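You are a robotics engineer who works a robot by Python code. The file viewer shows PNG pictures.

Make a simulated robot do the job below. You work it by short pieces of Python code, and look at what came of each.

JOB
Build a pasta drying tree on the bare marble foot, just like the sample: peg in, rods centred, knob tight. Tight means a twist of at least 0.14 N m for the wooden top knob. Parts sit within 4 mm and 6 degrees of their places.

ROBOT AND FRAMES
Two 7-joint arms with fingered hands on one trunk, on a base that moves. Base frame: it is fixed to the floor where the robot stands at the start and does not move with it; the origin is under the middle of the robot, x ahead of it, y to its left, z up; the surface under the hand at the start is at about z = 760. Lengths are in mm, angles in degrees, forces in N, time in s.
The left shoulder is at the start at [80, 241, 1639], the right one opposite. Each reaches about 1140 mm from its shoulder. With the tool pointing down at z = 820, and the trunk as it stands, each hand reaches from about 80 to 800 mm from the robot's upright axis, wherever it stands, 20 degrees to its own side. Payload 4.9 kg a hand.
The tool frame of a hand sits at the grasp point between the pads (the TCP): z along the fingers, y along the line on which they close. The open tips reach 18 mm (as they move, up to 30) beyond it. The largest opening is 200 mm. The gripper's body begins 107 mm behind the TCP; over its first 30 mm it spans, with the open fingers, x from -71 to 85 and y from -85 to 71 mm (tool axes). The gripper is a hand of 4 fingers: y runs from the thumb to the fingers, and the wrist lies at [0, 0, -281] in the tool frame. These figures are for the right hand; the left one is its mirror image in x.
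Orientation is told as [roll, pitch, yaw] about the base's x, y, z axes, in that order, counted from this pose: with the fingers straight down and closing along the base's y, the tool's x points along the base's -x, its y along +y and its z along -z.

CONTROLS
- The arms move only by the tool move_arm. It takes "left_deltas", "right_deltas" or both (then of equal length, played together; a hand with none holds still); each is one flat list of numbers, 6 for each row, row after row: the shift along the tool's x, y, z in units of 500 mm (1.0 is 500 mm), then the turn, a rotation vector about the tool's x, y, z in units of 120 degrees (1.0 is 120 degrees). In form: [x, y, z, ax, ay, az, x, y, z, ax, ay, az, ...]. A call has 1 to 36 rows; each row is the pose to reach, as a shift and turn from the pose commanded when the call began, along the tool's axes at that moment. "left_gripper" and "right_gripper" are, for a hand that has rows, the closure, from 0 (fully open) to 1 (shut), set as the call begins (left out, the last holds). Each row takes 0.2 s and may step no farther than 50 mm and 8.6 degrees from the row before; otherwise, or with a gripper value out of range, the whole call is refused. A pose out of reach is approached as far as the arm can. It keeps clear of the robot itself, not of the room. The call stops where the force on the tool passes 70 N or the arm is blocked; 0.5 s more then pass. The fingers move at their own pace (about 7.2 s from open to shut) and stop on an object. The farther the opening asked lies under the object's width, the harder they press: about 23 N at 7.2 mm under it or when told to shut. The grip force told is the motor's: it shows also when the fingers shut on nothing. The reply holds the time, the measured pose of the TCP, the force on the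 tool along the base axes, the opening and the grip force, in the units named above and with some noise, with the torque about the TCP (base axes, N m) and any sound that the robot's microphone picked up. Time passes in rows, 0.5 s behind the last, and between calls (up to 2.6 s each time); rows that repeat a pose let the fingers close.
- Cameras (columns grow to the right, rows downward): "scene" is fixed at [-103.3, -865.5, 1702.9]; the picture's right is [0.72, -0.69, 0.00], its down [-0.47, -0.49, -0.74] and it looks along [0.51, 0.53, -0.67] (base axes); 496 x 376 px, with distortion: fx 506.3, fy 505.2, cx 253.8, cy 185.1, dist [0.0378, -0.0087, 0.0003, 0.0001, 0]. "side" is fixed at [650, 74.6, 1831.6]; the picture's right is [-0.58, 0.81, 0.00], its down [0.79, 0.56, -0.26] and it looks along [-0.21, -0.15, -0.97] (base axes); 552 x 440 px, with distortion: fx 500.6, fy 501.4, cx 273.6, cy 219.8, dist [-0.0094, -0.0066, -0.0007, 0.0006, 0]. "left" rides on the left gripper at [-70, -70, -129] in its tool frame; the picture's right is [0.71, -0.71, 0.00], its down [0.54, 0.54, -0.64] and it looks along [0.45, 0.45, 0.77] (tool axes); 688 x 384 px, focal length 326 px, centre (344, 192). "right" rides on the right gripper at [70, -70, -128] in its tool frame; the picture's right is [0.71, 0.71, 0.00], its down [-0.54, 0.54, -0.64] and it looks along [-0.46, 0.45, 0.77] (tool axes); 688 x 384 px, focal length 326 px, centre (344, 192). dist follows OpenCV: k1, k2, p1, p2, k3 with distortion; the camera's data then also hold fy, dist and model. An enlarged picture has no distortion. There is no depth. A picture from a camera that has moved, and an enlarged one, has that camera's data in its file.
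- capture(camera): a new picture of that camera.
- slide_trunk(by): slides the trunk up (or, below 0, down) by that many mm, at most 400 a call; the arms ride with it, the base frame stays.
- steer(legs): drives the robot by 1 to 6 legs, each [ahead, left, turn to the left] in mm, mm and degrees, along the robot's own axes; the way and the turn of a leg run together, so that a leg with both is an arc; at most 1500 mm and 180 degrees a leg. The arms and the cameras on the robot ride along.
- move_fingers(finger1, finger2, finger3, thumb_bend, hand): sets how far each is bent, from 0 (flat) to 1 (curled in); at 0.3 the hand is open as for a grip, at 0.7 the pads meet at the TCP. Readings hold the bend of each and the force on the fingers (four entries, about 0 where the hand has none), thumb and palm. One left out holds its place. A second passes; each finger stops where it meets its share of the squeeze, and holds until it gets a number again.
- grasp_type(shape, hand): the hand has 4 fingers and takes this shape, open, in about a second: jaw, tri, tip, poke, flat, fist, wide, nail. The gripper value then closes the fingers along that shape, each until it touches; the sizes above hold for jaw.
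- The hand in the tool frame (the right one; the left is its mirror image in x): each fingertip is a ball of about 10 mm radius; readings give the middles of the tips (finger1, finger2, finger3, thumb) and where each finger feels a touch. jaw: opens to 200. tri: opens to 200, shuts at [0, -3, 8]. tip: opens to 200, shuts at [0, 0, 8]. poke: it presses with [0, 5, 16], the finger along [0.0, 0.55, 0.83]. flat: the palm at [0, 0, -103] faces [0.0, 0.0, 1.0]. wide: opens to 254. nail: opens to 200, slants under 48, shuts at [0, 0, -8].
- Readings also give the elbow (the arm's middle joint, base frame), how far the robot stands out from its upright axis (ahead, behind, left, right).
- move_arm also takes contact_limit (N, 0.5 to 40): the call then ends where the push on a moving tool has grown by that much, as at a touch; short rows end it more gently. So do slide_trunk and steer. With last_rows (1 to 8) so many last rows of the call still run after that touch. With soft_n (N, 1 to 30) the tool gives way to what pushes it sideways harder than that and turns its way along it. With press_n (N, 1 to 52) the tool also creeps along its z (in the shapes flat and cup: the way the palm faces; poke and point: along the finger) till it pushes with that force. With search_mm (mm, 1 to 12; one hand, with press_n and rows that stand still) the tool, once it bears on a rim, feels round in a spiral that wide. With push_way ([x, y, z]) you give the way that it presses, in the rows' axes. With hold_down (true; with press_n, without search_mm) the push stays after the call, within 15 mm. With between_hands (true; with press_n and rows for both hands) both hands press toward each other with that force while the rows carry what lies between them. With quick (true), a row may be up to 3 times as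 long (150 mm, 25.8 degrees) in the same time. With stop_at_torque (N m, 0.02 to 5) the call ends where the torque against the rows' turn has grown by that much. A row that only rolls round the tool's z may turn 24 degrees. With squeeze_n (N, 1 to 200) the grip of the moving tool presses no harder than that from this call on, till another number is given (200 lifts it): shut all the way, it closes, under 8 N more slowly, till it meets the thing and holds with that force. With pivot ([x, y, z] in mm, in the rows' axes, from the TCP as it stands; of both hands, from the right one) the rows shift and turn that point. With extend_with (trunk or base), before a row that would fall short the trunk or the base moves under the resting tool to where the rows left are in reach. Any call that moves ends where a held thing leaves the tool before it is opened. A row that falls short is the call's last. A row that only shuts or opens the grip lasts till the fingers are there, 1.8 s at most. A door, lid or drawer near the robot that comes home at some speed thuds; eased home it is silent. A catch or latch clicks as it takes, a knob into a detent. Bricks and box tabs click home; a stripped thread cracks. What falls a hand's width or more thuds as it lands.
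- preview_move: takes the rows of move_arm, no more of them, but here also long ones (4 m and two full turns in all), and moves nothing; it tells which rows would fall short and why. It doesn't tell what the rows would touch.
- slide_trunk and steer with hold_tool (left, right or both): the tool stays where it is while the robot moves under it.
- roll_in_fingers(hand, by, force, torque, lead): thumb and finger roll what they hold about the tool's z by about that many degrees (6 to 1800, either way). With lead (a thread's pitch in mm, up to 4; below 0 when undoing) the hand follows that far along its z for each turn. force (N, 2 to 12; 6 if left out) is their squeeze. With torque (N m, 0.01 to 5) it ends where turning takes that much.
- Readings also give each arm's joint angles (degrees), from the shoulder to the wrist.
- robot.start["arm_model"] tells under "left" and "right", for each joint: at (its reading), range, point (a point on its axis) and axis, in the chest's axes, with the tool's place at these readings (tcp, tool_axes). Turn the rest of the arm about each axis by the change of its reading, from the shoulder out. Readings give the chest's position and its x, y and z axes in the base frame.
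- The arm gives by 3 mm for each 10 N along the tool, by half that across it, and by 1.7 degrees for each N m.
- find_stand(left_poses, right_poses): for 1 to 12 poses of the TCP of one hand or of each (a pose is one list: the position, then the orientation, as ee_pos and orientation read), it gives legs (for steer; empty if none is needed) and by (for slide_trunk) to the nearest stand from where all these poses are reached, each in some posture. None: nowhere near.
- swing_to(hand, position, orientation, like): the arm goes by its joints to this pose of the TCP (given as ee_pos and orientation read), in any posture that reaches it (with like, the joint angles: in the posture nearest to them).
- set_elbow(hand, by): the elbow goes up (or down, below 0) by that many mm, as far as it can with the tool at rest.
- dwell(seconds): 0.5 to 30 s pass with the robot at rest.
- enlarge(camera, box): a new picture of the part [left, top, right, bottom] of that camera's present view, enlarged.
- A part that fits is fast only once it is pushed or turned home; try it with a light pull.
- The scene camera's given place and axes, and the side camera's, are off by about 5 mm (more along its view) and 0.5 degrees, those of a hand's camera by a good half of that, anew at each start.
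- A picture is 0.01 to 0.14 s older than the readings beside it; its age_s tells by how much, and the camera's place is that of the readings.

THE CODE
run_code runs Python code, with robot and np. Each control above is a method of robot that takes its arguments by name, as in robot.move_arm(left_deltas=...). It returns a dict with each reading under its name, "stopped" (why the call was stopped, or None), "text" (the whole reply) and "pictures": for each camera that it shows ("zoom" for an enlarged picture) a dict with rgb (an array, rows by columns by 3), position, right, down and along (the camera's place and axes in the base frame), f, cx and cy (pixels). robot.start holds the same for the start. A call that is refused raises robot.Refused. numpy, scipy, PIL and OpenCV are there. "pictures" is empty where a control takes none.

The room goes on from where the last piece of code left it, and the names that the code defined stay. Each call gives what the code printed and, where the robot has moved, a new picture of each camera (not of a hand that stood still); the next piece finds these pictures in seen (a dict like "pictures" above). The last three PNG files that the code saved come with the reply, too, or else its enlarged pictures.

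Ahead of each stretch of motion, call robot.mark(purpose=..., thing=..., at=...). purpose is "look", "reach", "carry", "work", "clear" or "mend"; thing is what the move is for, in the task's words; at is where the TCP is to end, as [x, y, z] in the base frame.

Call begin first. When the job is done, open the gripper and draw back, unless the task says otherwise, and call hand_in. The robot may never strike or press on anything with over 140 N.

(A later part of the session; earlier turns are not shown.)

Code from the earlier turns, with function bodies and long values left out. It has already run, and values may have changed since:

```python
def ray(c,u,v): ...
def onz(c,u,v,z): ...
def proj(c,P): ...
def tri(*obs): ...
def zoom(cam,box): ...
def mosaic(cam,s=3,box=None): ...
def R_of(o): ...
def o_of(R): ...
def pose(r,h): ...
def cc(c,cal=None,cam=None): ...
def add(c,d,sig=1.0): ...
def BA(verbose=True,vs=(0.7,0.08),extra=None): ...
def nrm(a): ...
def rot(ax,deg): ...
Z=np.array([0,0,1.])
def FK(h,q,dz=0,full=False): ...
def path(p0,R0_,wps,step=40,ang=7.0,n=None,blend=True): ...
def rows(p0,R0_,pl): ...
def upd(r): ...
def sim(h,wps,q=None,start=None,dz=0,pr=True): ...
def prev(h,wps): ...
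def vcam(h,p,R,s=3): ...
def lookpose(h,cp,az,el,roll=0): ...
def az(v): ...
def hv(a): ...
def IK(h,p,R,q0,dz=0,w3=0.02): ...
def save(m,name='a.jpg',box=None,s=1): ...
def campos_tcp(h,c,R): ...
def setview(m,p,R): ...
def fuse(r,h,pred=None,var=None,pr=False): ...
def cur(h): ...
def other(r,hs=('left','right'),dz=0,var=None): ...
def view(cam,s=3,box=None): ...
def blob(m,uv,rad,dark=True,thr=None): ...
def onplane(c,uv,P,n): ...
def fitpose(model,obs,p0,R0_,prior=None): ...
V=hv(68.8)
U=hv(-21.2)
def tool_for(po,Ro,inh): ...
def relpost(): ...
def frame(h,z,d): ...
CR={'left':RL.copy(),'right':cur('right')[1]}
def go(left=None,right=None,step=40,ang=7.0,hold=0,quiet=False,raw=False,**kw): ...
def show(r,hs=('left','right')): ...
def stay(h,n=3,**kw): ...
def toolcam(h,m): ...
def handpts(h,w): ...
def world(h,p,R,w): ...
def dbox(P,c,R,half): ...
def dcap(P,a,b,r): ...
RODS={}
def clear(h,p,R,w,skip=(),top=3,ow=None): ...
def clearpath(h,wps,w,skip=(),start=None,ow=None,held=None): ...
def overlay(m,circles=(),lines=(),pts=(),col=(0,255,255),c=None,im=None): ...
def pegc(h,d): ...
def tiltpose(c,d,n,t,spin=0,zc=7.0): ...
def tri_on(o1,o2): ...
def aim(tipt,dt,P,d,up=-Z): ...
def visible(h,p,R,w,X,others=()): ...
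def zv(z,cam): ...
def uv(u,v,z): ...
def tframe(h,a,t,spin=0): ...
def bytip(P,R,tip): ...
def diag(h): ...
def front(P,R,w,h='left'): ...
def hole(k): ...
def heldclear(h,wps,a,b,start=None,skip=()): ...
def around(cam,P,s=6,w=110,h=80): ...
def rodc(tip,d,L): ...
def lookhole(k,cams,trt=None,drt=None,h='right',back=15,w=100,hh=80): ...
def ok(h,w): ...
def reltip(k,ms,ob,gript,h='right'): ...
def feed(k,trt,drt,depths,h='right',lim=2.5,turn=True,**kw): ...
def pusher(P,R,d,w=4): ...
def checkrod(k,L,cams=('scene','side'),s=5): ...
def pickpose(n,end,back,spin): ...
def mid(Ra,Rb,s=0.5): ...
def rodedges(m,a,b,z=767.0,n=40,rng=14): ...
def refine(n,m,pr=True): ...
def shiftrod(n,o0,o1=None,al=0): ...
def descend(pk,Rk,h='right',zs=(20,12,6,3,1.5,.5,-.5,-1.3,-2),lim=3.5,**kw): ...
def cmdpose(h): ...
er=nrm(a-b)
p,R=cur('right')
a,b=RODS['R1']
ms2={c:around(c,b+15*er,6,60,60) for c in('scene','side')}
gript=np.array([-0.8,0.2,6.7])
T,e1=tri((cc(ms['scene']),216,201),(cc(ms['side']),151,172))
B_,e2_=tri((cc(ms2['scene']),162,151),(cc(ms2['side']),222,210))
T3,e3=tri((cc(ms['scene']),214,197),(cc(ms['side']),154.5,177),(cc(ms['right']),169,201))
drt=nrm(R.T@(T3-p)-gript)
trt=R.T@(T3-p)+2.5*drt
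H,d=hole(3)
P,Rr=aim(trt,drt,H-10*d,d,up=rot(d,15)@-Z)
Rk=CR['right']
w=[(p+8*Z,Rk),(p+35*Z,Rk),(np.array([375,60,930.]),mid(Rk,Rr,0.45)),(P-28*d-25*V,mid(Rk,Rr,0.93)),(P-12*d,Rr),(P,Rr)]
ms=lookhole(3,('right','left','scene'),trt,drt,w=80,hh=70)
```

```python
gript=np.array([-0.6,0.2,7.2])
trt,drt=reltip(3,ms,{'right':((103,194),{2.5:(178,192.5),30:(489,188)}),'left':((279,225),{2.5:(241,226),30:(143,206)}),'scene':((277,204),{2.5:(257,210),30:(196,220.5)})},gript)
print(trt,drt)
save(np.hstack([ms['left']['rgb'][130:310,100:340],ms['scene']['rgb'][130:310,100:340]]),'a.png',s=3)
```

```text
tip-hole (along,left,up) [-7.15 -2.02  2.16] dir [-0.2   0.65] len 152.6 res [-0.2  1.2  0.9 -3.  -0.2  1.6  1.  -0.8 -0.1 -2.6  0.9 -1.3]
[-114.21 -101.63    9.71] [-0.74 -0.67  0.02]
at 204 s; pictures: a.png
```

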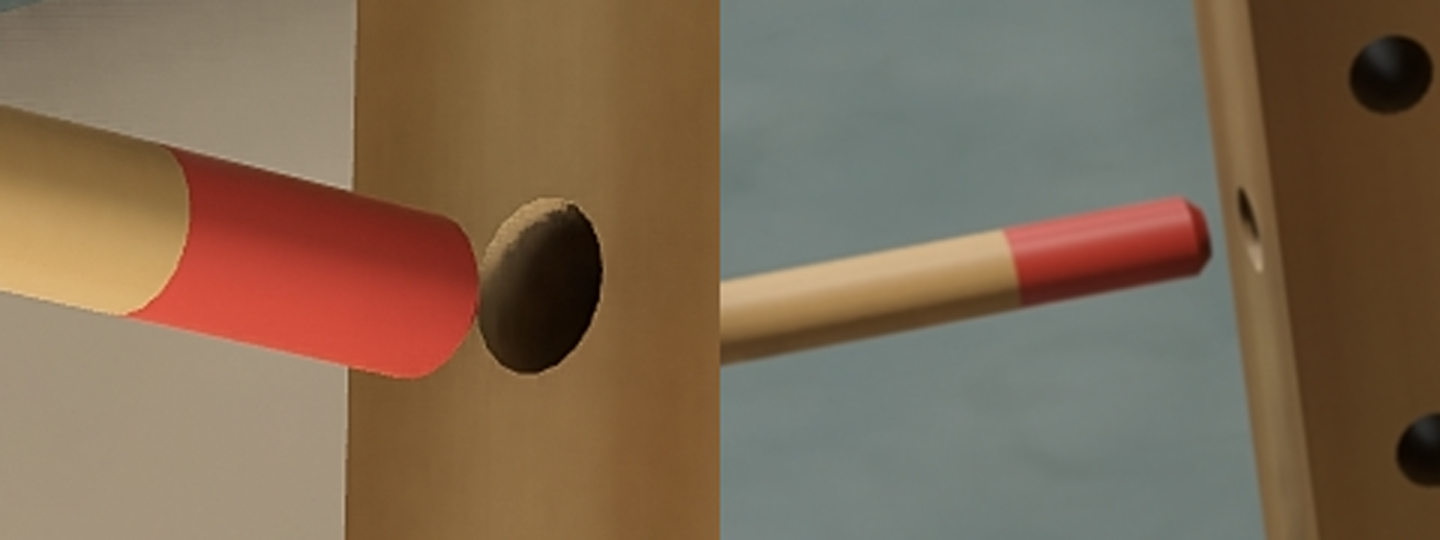

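```python
H,d=hole(3); p,R=cur('right')
print(clear('right',H+78*d-R@trt,R,30),clear('right',H+84*d-R@trt,R,30))
r=feed(3,trt,drt,[-6,-4,-2,0,2,5]+list(np.arange(10,76,5))+[78],turn=True)
```

```text
[(9.6, 'post', 'palm'), (33.0, 'stud', 'palm'), (42.7, 'K2', 'dist')] [(4.1, 'post', 'palm'), (27.8, 'stud', 'palm'), (42.7, 'K2', 'dist')]
    right est [503.97 219.77 999.33] ee-pred [0.17 2.29 0.88] cam-pred [0.84 0.39 0.04]
    ang err [0.14 0.02 0.04]
t 208.6 stopped: None {}
  right p [503.9, 221.2, 999.9] o [10.8, -10.7, 19.7] F [-0.4, 0.4, 0.0] T [-0.01, 0.03, 0.01] w 18.8 gf 9.0 ff [10.3, 9.4, 11.2, 0.0, 10.3, 0.0] q [ -28.   17.  -21.  100.   10. -100.  -59.]
    tips [[15.3, -2.0, 7.1], [-2.1, 15.5, 5.8], [-17.0, 3.2, 7.6], [-0.1, -16.8, 7.7]] {'right_touch': [[9.9, 3.2, 7.1], [2.0, 11.3, 6.2], [-12.6, -2.6, 7.5], [-5.5, -11.5, 7.3]]}
   tips [[-12.2, 9.4, 7.1], [12.4, 9.5, 5.8], [14.3, -9.8, 7.6], [-11.8, -12.0, 7.7]] touch [[-4.7, 9.3, 7.1], [6.6, 9.4, 6.2], [7.1, -10.7, 7.5], [-4.2, -12.0, 7.3]]
tip now [77.93  1.37  0.49] dir [ 0.17 -0.03]
at 209 s; pictures: scene, right, side
```

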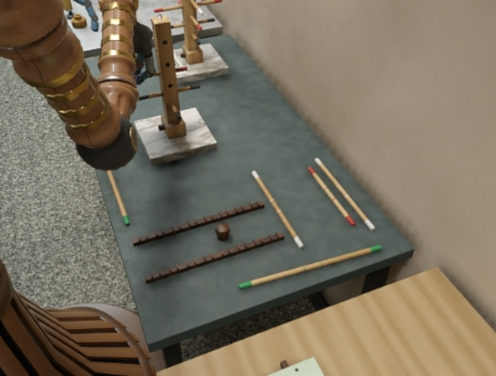

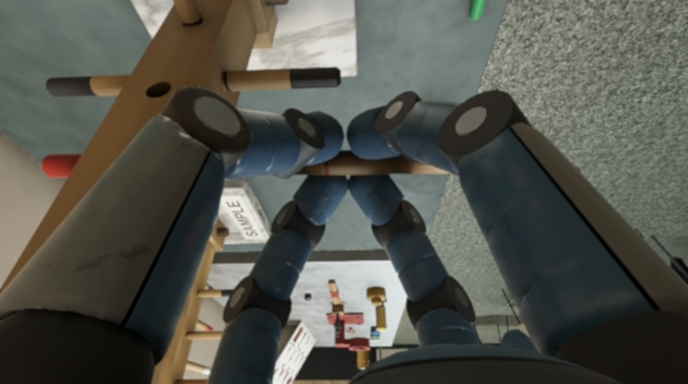

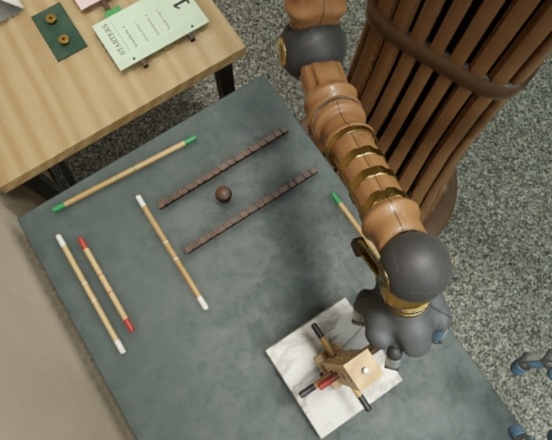

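```python
def release_back(k,L,depth,h='right',g=0.83,up=3):
    H,d=hole(k); R=CR[h]; s0=depth-L-9-8
    P0,_=pusher(H+s0*d,R,d)
    robot.mark(purpose='reach',thing='rod end',at=P0.round().tolist())
    stay(h,1,**{h+'_gripper':g},squeeze_n=200); diag(h)
    p,_=cur(h)
    return go(**{h:[(p-20*d-up*R[:,2],R),(P0+15*d-up*R[:,2],R),(P0,R)]},step=28)
def pushto(k,L,s0,s1,h='right',lim=3.0,name='rod'):
    H,d=hole(k); R=CR[h]
    robot.mark(purpose='work',thing=name,at=pusher(H+(s1-9)*d,R,d)[0].round().tolist())
    ss=[s0-8,s0-7.5,s0-6.5,s0-5,s0-3]+list(np.linspace(s0,s1-2,int(np.ceil((s1-2-s0)/5))+1))+[s1]
    r=go(**{h:[pusher(H+(s-9)*d,R,d) for s in ss]},raw=True,contact_limit=lim,**{h+'_gripper':0.98}); diag(h); return r
r=release_back(3,240,78)
H,d=hole(3); m=view('right',2); save(overlay(m,[(H+(78-240)*d,d,4),(H+(78-237.5)*d,d,6),(H+(78-210)*d,d,6)]),'a.png',s=0.7)
```

```text
t 209.8 stopped: None {}
  right p [503.7, 221.2, 1000.0] o [10.8, -10.7, 19.7] F [-0.1, 0.9, -0.2] T [-0.03, 0.01, 0.0] w 35.0 gf 0.1 ff [0.0, 0.0, 0.1, 0.1, 0.1, 0.1] q [ -28.   17.  -21.  100.   10. -100.  -59.]
    tips [[25.8, -1.2, 7.3], [-1.3, 25.4, 6.9], [-26.9, 0.3, 8.8], [0.3, -27.4, 8.0]] {'right_mean force': [0.11, 0.06, -0.02]}
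   tips [[-19.1, 17.4, 7.3], [18.9, 17.0, 6.9], [19.2, -18.8, 8.8], [-19.6, -19.2, 8.0]] touch []
    right est [399.39 259.71 999.96] ee-pred [ 1.76 -0.64 -0.44] cam-pred [ 0.08 -0.18 -1.21]
    ang err [ 0.14 -0.08  0.03]
t 211.6 stopped: None {}
  right p [400.6, 259.3, 999.9] o [10.8, -10.8, 19.7] F [0.1, 0.0, 1.1] T [-0.03, -0.02, -0.02] w 34.9 gf 0.0 ff [0.0, 0.0, 0.0, 0.0, 0.0, 0.1] q [ -34.   13.  -26.  106.    7. -102.  -48.]
    tips [[26.5, -0.7, 7.9], [-1.3, 25.4, 6.9], [-26.9, 0.3, 8.8], [0.3, -27.4, 8.0]] {}
at 212 s; pictures: scene, right, side, a.png
```

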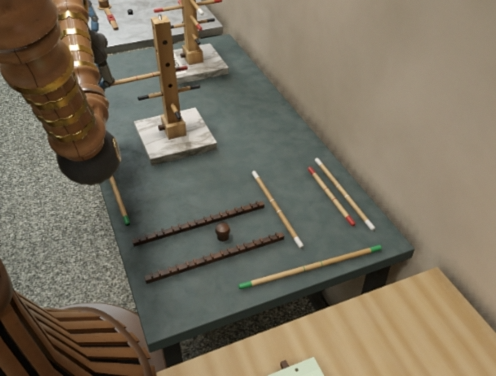

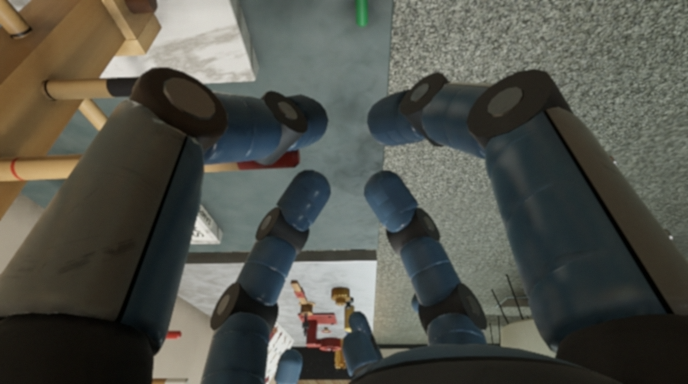

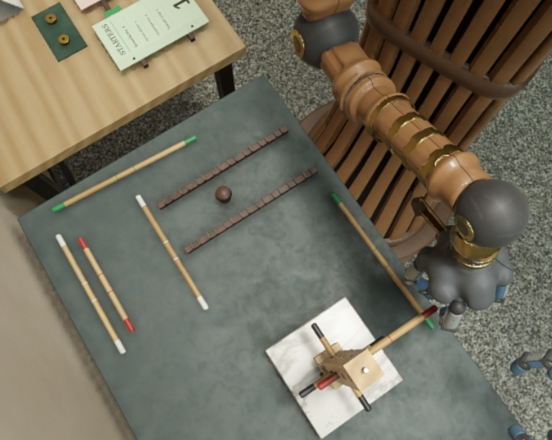

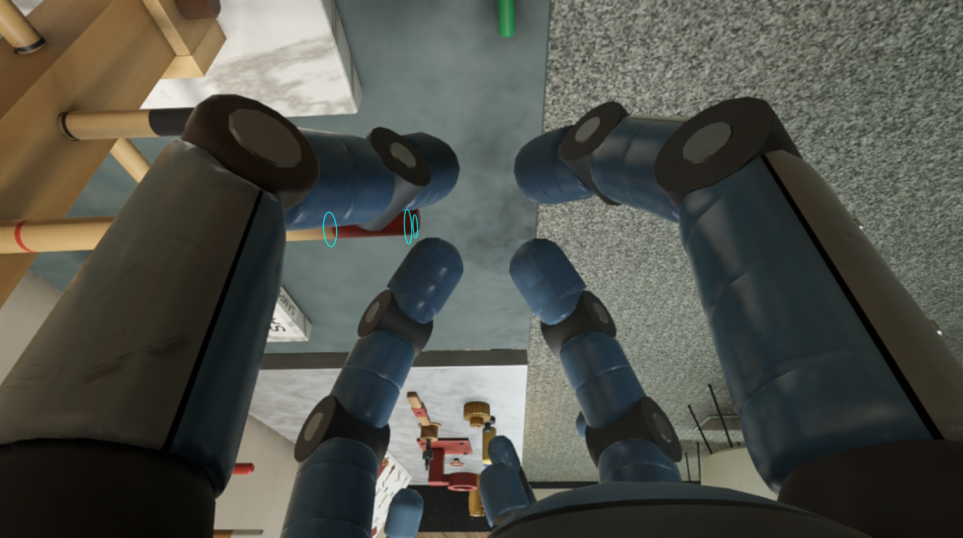

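```python
r=pushto(3,240,-163,-100.5,name='red rod')
def rings(k,L,cams=('scene','side','left')):
    H,d=hole(k); C=H+20*d; ims=[]
    for c in cams:
        m=around(c,C,6,80,64); ims.append(m['rgb'])
    save(np.hstack(ims),'b.png')
ms=checkrod(3,240,('scene','side','left'),4); rings(3,240)
```

```text
right est [ 412.2   254.93 1000.71] ee-pred [-51.64  20.2    0.41] cam-pred [-51.72  20.25   0.93]
    ang err [ 0.11 -0.06  0.12]
t 214.1 stopped: stopped in row 10 (right hand): the force on the tool changed by as much as was asked; the commanded pose now lies on the row's line, as far along as the tool got {'stopped in row 10 (right hand)': "the force on the tool changed by as much as was asked; the commanded pose now lies on the row's line, as far along as the tool got"}
  right p [412.0, 255.0, 1000.5] o [10.8, -10.8, 19.8] F [-2.5, 1.0, 1.9] T [0.03, 0.0, 0.0] w 2.8 gf 0.1 ff [0.0, 0.0, 3.2, 0.0, 2.3, 0.1] q [ -33.   13.  -26.  105.    8. -102.  -50.]
    tips [[13.1, -0.5, 8.7], [1.0, 12.9, 9.3], [-11.6, 0.7, 7.6], [-0.1, -11.9, 8.6]] {'right_touch': [None, None, [-10.1, -2.8, 11.8], [-3.2, -9.5, 10.6]]}
   tips [[-9.6, 8.9, 8.7], [8.4, 9.8, 9.3], [8.7, -7.7, 7.6], [-8.3, -8.5, 8.6]] touch [None, None, [5.2, -9.1, 11.8], [-4.5, -9.0, 10.6]]
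at 214 s; pictures: scene, right, side, a.png, b.png
```

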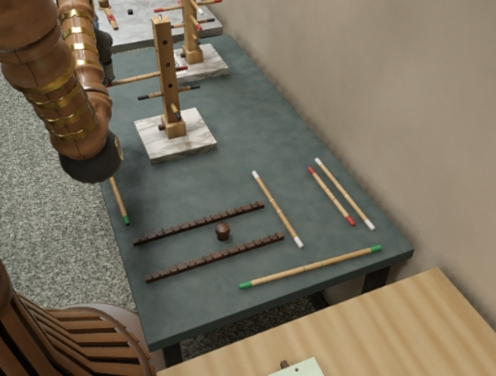

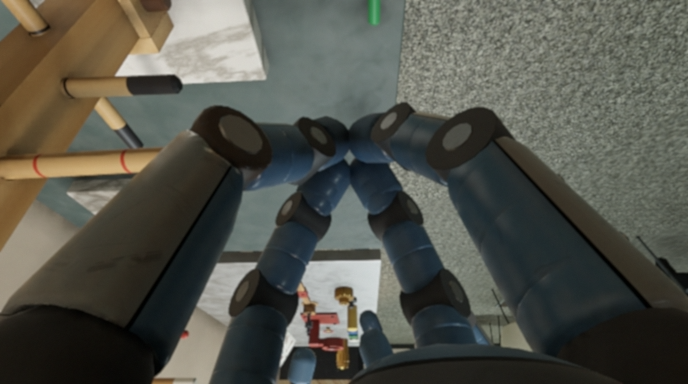

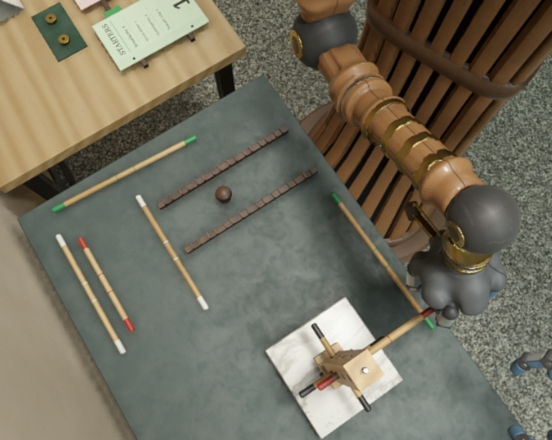

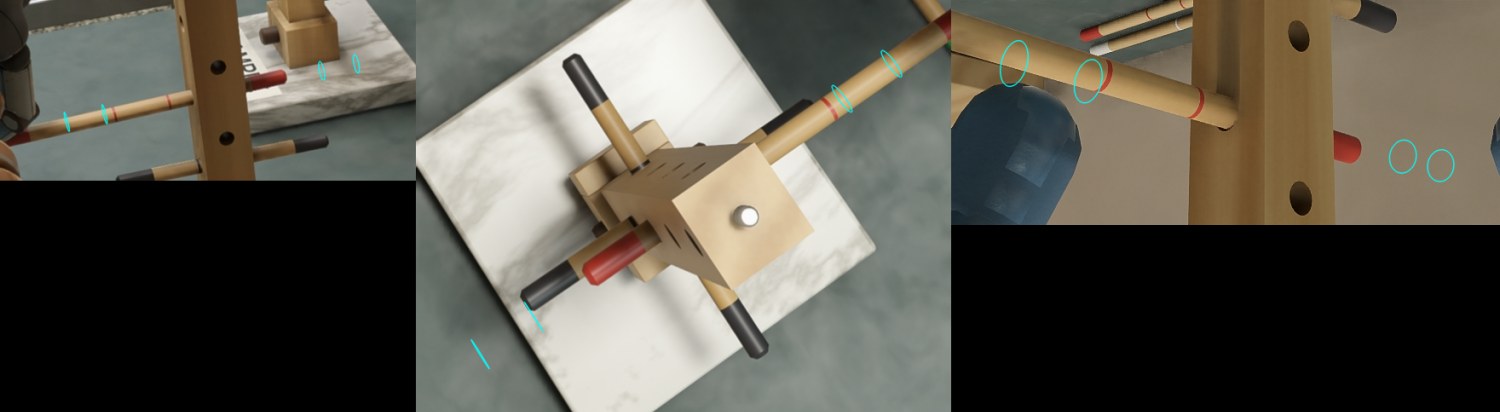

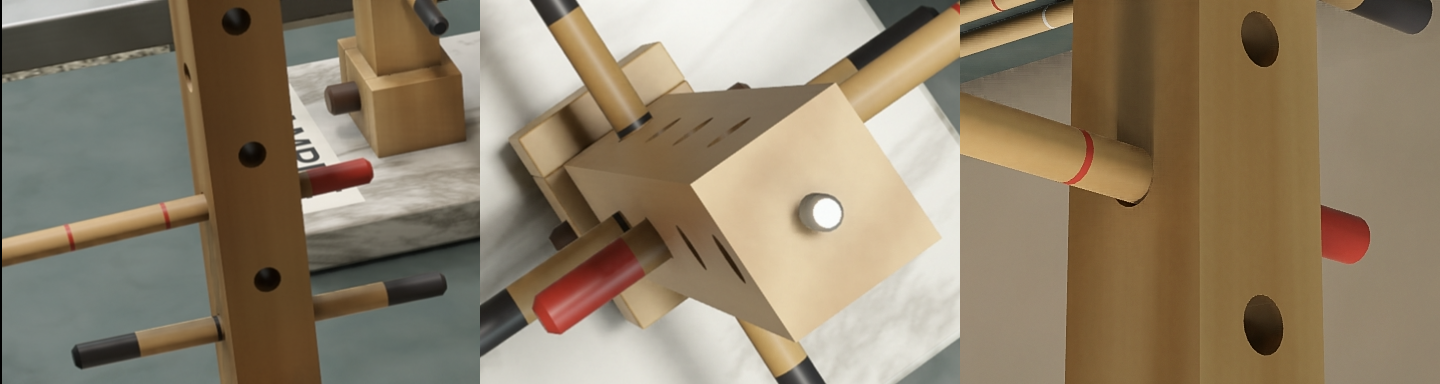

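```python
H,d=hole(3); p,R=cur('right'); Rr=CR['right']
G=H-140*d-2.5*Z; Pg=G-Rr@np.array([0,0,7.0]); print(Pg-p,(Pg-p)@d)
robot.mark(purpose='mend',thing='red rod',at=Pg.round().tolist())
r=go(right=[(p,Rr),(p+(Pg-p)*.3,Rr),(p+(Pg-p)*.7,Rr),(Pg,Rr)],raw=True,right_gripper=0.83); diag('right')
cs=[(H+s*d+s/50*Z,d,6) for s in(-159.5,-132,-64,-20)]
m=view('right',2); m2=around('left',H-110*d,3,240,120)
save(overlay(m,cs),'a.png',s=0.8); save(overlay(m2,cs),'b.png',s=1.5)
```

```text
[ 31.02 -11.94  -4.  ] 33.25295508205817
    right est [443.76 242.47 996.45] ee-pred [ 0.98 -1.09 -0.7 ] cam-pred [ 1.   -0.73 -0.08]
    ang err [ 0.04 -0.02  0.05]
t 215.7 stopped: None {}
  right p [444.2, 241.9, 996.0] o [10.8, -10.8, 19.8] F [0.9, 0.1, 0.2] T [0.02, -0.02, -0.03] w 35.3 gf 0.1 ff [0.1, 0.1, 0.0, 0.0, 0.1, 0.0] q [ -31.   14.  -24.  104.    8. -101.  -53.]
    tips [[27.1, -0.2, 7.2], [-0.1, 27.1, 7.8], [-26.2, -0.4, 8.4], [-0.1, -26.8, 7.5]] {}
   tips [[-19.3, 19.0, 7.2], [19.2, 19.1, 7.8], [18.2, -18.8, 8.4], [-18.9, -19.0, 7.5]] touch []
at 216 s; pictures: scene, right, side, a.png, b.png
```

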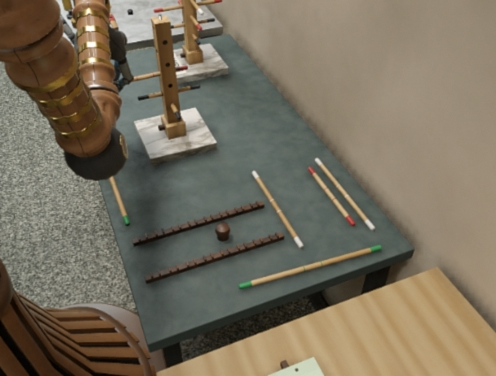

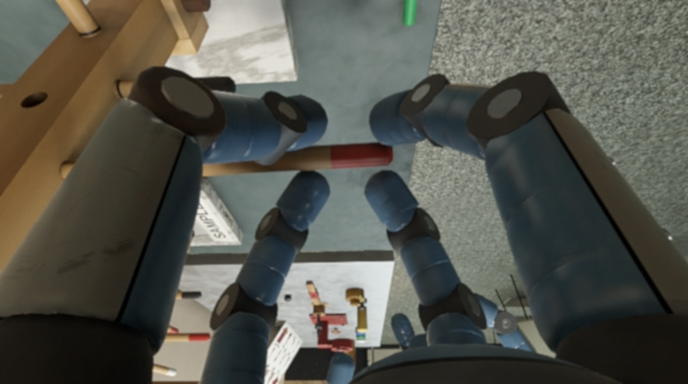

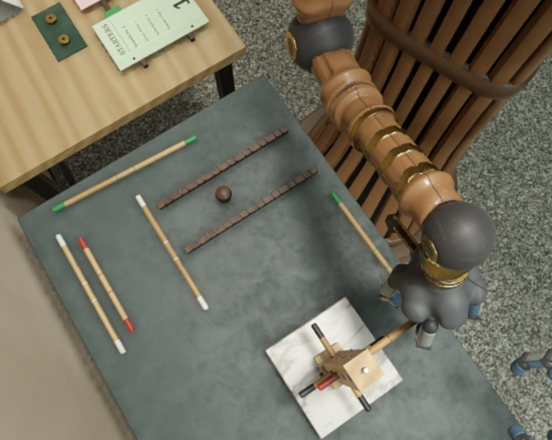

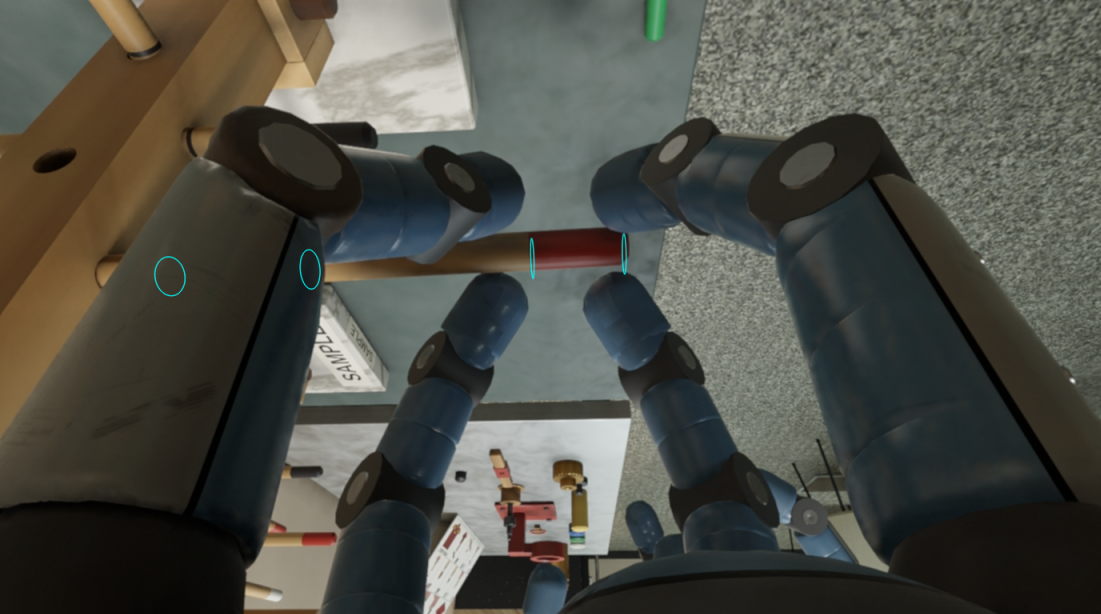

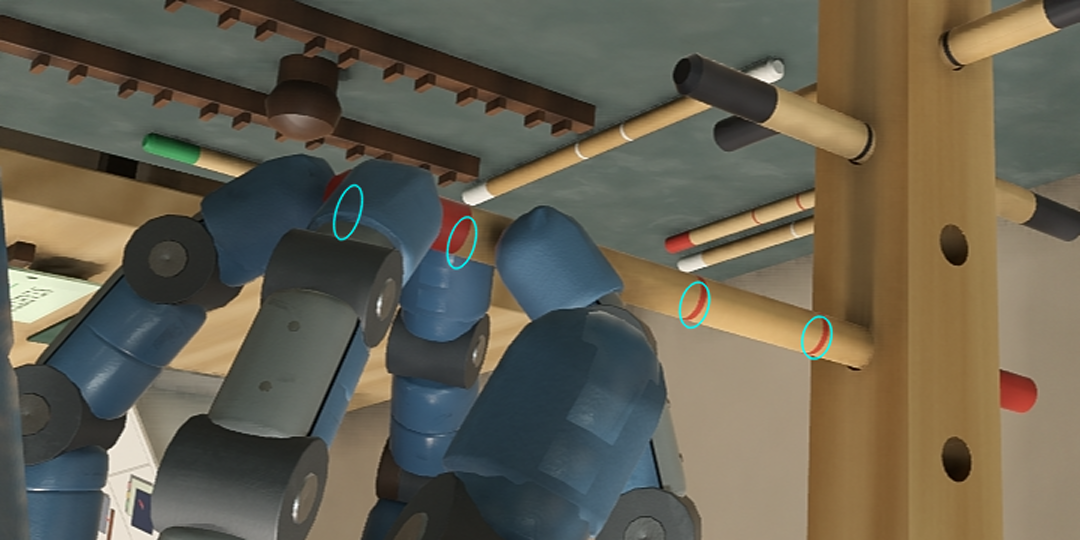

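```python
p,R=cur('right'); Rr=CR['right']
Pg=H-139.5*d-5.3*Z-Rr@np.array([0,0,7.0]); print(Pg-p)
r=go(right=[(Pg,Rr)],raw=True,quiet=True)
r=stay('right',2,right_gripper=1.0,squeeze_n=5); diag('right')
```

```text
[-0.07  0.33 -2.56]
t 217.9 stopped: None {}
  right p [442.7, 244.3, 993.4] o [10.8, -10.9, 19.8] F [-0.9, 0.5, 0.3] T [-0.02, 0.0, -0.02] w 18.7 gf 5.1 ff [4.3, 3.5, 4.1, 0.0, 3.3, 0.0] q [ -31.   14.  -24.  103.    8. -100.  -53.]
    tips [[17.0, -1.7, 7.4], [-2.5, 17.8, 7.4], [-17.9, 2.1, 8.4], [-0.1, -17.7, 6.7]] {'right_mean force': [0.05, -0.09, 0.05], 'right_touch': [[12.6, 3.1, 7.2], [4.0, 11.6, 5.1], [-13.2, -2.8, 5.5], [-4.4, -12.0, 6.1]]}
   tips [[-13.2, 10.8, 7.4], [14.4, 10.8, 7.4], [14.1, -11.2, 8.4], [-12.4, -12.6, 6.7]] touch [[-6.7, 11.1, 7.2], [5.4, 11.0, 5.1], [7.4, -11.3, 5.5], [-5.4, -11.6, 6.1]]
at 218 s; pictures: scene, right, side
```

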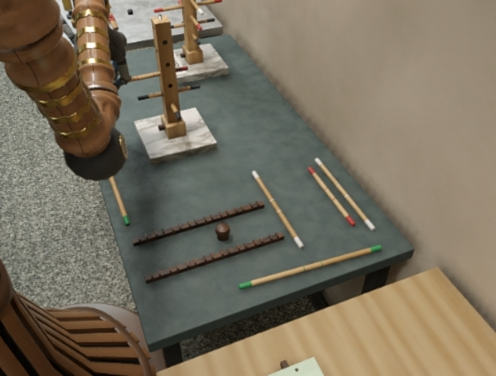

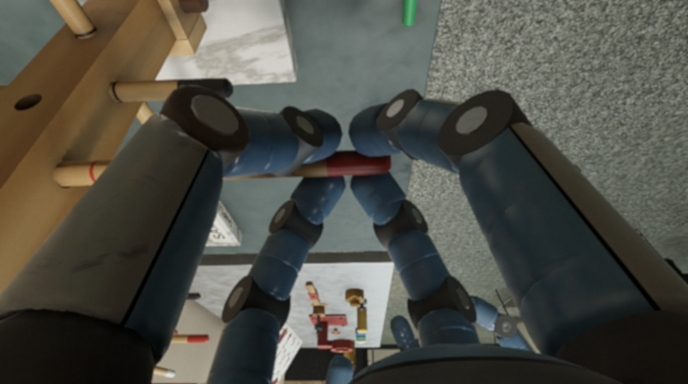

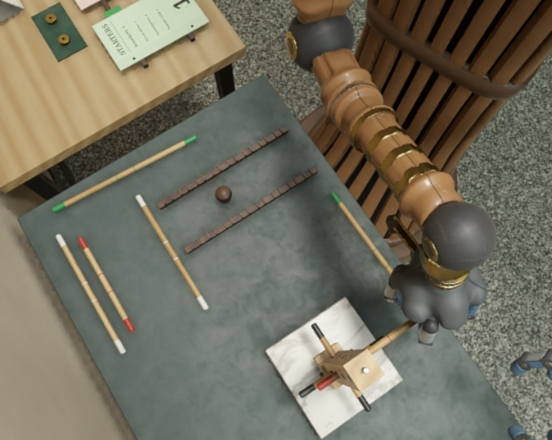

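```python
def slide(k,dist,lift,h='right',lim=3.0,tilt=1.0):
    H,d=hole(k); p,R=cur(h); R=CR[h]
    ss=[1.5,4]+list(np.linspace(8,dist-2,int(np.ceil((dist-10)/5))+1))+[dist]
    pl=[(p+s*d+lift*(0.45*min(1,s/8)+0.55*s/dist)*Z,rot(np.cross(Z,d),tilt*min(1,s/8))@R) for s in ss]
    r=go(**{h:pl},raw=True,contact_limit=lim); diag(h); print('moved',(cur(h)[0]-p)@d); return r
robot.mark(purpose='work',thing='red rod',at=(cur('right')[0]+61*d+3.3*Z).round().tolist())
r=slide(3,61,3.3)
ms=checkrod(3,240,('scene','side','left'),4); rings(3,240)
```

```text
right est [499.93 221.47 996.69] ee-pred [ 0.32  0.9  -0.58] cam-pred [-0.17 -0.89  0.3 ]
    ang err [-0.16  0.31 -0.36]
t 221.3 stopped: None {}
  right p [500.2, 222.3, 996.2] o [11.4, -9.7, 19.3] F [0.0, 0.2, 0.3] T [0.01, -0.03, 0.07] w 18.9 gf 5.0 ff [6.1, 5.0, 5.2, 0.0, 4.0, 0.0] q [ -27.   17.  -22.   99.   12. -100.  -58.]
    tips [[17.0, -1.7, 7.4], [-1.4, 16.8, 7.3], [-17.9, 2.1, 8.4], [-0.1, -17.7, 6.7]] {'right_touch': [[12.4, 3.5, 5.8], [4.1, 12.3, 5.1], [-13.3, -3.1, 6.3], [-5.0, -11.6, 5.8]]}
   tips [[-13.2, 10.8, 7.4], [12.9, 10.9, 7.3], [14.1, -11.2, 8.4], [-12.4, -12.6, 6.7]] touch [[-6.3, 11.2, 5.8], [5.8, 11.6, 5.1], [7.2, -11.6, 6.3], [-4.7, -11.7, 5.8]]
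moved 61.00724585388415
at 221 s; pictures: scene, right, side, a.png, b.png
```

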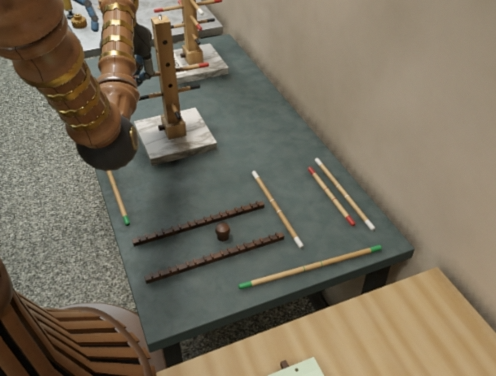

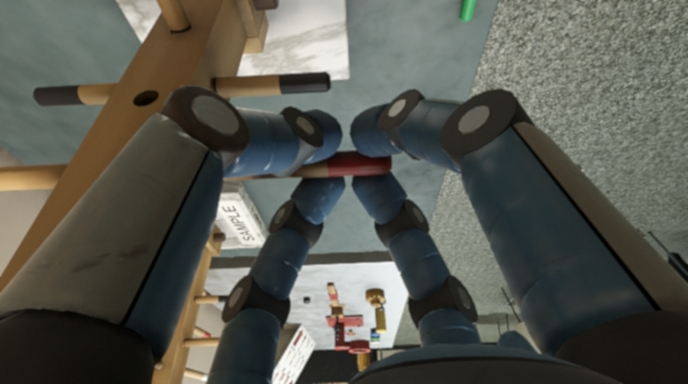

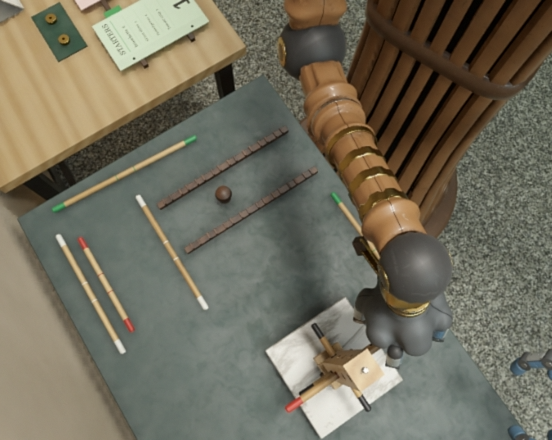

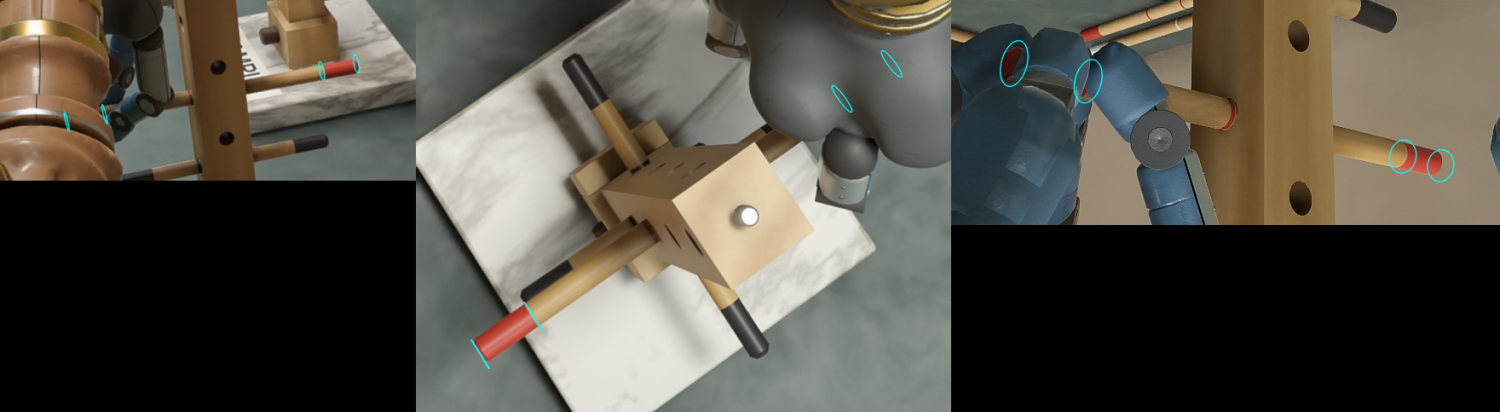

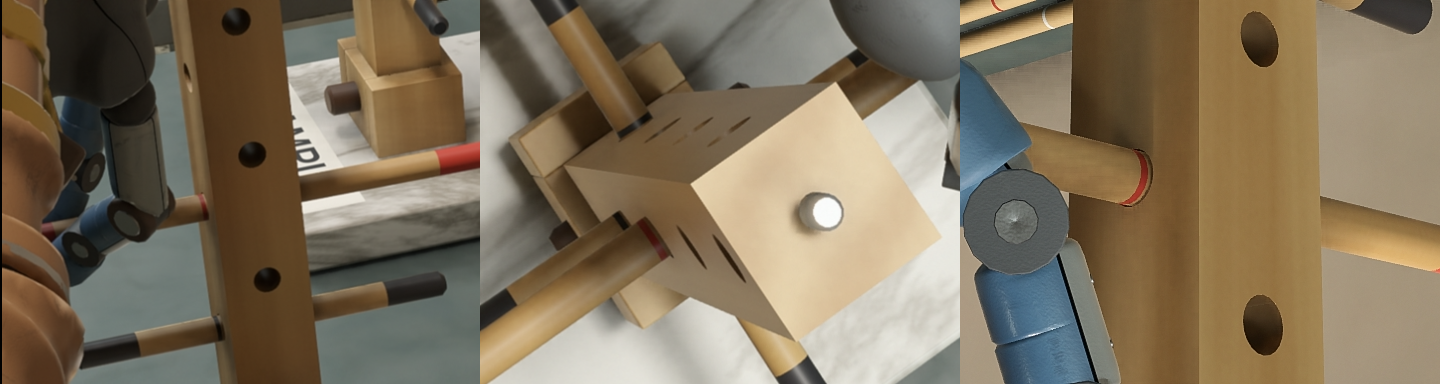

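```python
def placed(n,k,L):
    H,d=hole(k); C=H+20*d; RODS[n]=[C-L/2*d,C+L/2*d]
placed('R1',3,240)
m=around('side',(RODS['R2'][0]+RODS['R2'][1])/2,5,120,150); refine('R2',m); refine('W2',m)
p,R=cur('right'); Rr=CR['right']
pk,Rk,e=pickpose('R2',0,92,0); print(pk,o_of(Rk))
w=[(p-22*Rr[:,2]-10*U,Rr),(p+35*Z-35*U-70*V,Rr),(pk+90*Z-25*U,Rk),(pk+28*Z,Rk)]
clearpath('right',w,36); sim('right',w+[(pk,Rk)]); ok('right',w+[(pk,Rk)])
for wd in (37,33,30): print(clear('right',pk,Rk,wd))
```

```text
R2 side edges 40 s 34.0 206.0 offset ends [-0.68 -0.38] rms 0.02 width 12.6
W2 side edges 39 s 34.0 266.0 offset ends [-0.49 -0.58] rms 0.02 width 12.5
[ 723.99 -327.69  779.5 ] [ 0.    0.   23.53]
  clear right [(1.4, 'R1', 'dist'), (13.2, 'post', 'palm'), (19.3, 'W2', 'dist'), (20.5, 'R2', 'dist'), (29.0, 'table', 'dist')]
  sim right [ 489.  220. 1018.] q [ -28.   17.  -21.  103.   12. -103.  -58.] err 0.0 elbow [ 219. -146. 1132.]
  sim right [ 442.  169. 1032.] q [ -27.    9.  -20.  115.    9. -109.  -60.] err 0.0 elbow [ 169. -174. 1114.]
  sim right [ 701. -319.  870.] q [   4.   23.    6.   72.   -2.  -95. -123.] err 0.0 elbow [ 291. -253. 1154.]
  sim right [ 724. -328.  808.] q [   5.   28.    6.   56.   -3.  -84. -123.] err 0.0 elbow [ 324. -260. 1174.]
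  sim right [ 724. -328.  780.] q [   5.   29.    6.   50.   -3.  -79. -123.] err 0.0 elbow [ 332. -262. 1180.]
[(-0.5, 'W2', 'dist'), (1.0, 'table', 'dist'), (3.5, 'R2', 'dist')]
[(0.6, 'W2', 'dist'), (1.0, 'table', 'dist'), (2.1, 'R2', 'dist')]
[(1.0, 'table', 'dist'), (1.1, 'R2', 'dist'), (1.5, 'W2', 'dist')]
at 221 s; pictures: scene, side, 1191_zoom.png, 1192_zoom.png, 1193_zoom.png
```

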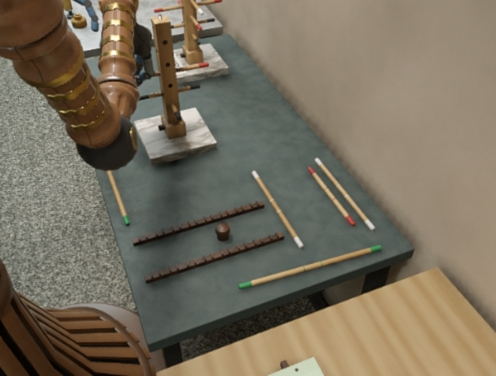

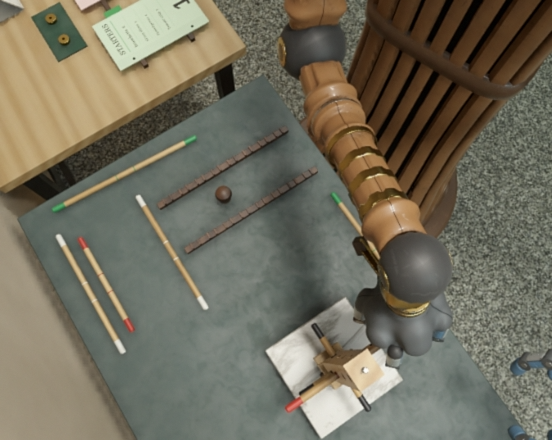

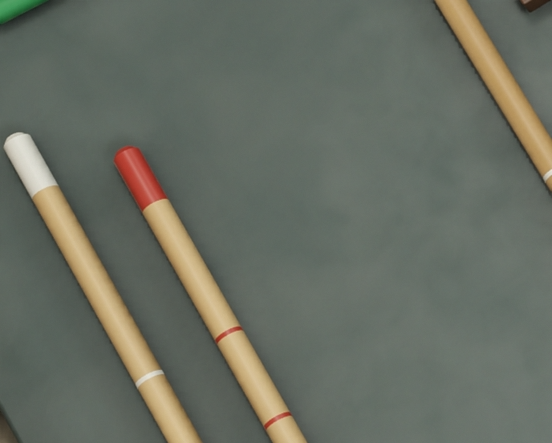

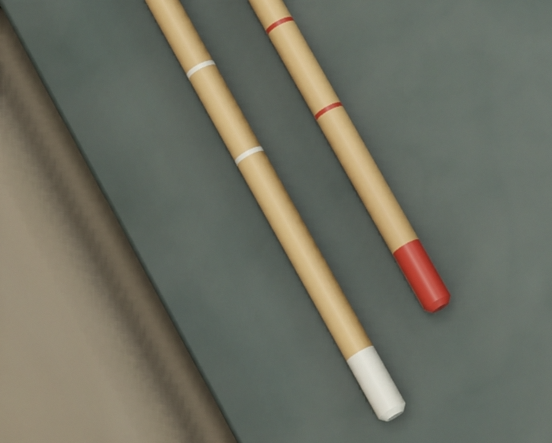

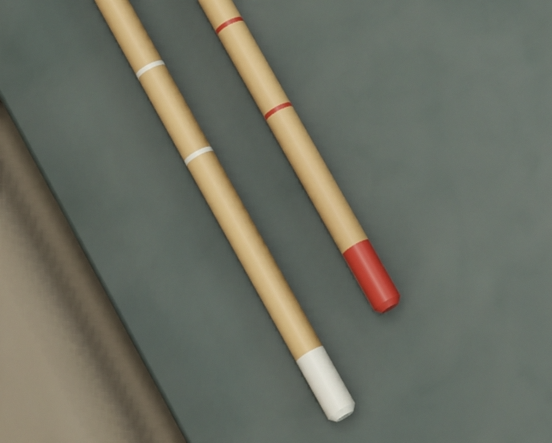

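```python
shiftrod('R2',-0.5); shiftrod('W2',-0.5)
pk,Rk,e=pickpose('R2',0,92,0)
w=[(p-22*Rr[:,2]-10*U,Rr),(p+35*Z-35*U-70*V,Rr),(pk+90*Z-25*U,Rk),(pk+28*Z,Rk)]
robot.mark(purpose='clear',thing='red rod',at=w[1][0].round().tolist())
stay('right',1,right_gripper=0.84,squeeze_n=200)
robot.mark(purpose='reach',thing='second red rod',at=pk.round().tolist())
r=go(right=w,step=42); diag('right')
def hovercheck(names,s=2):
    m=view('right',s); im=None
    for n in names:
        a,b=RODS[n]; e=nrm(b-a); c=(a+b)/2
        im=overlay(m,[(x,e,6) for x in(a,a+30*e,c-22*e,c+22*e,b-30*e,b)],[(a,b)],im=im); refine(n,m)
    save(im,'a.png'); return m
m=hovercheck(['R2','W2']); print(cmdpose('right'))
```

```text
t 222.6 stopped: None {}
  right p [500.1, 222.3, 996.4] o [11.4, -9.8, 19.2] F [-0.3, -0.6, -0.1] T [0.02, 0.02, -0.01] w 32.0 gf 0.0 ff [0.0, 0.0, 0.0, 0.1, 0.0, 0.1] q [ -27.   17.  -22.  100.   12. -100.  -58.]
    tips [[26.2, -0.2, 8.2], [-0.1, 25.2, 8.2], [-25.2, 1.2, 8.0], [0.3, -25.7, 7.9]] {'right_mean force': [-0.1, 0.04, 0.02]}
    right est [ 723.06 -329.96  810.44] ee-pred [-1.36 -2.23  2.7 ] cam-pred [-1.48 -1.89  3.34]
    ang err [-0.17  0.14 -0.23]
t 227.1 stopped: None {}
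  right p [723.1, -330.1, 810.2] o [-0.1, 0.2, 23.3] F [0.3, -0.1, 0.0] T [-0.03, 0.0, 0.02] w 32.3 gf 0.2 ff [0.1, 0.1, 0.0, 0.0, 0.1, 0.0] q [  10.   27.   -4.   58.    2.  -85. -120.]
    tips [[26.2, -0.2, 8.2], [-0.2, 26.3, 8.6], [-26.6, -0.4, 7.5], [0.3, -25.7, 7.9]] {}
   tips [[-18.7, 18.4, 8.2], [18.7, 18.5, 8.6], [18.5, -19.1, 7.5], [-18.4, -18.0, 7.9]] touch []
R2 right edges 40 s 34.0 206.0 offset ends [-1.15 -0.95] rms 0.04 width 12.4
W2 right edges 14 s 64.0 266.0 offset ends [-0.72 -0.64] rms 0.17 width 12.2
[ 722.94 -329.02  808.05]
at 227 s; pictures: scene, right, side, a.png
```

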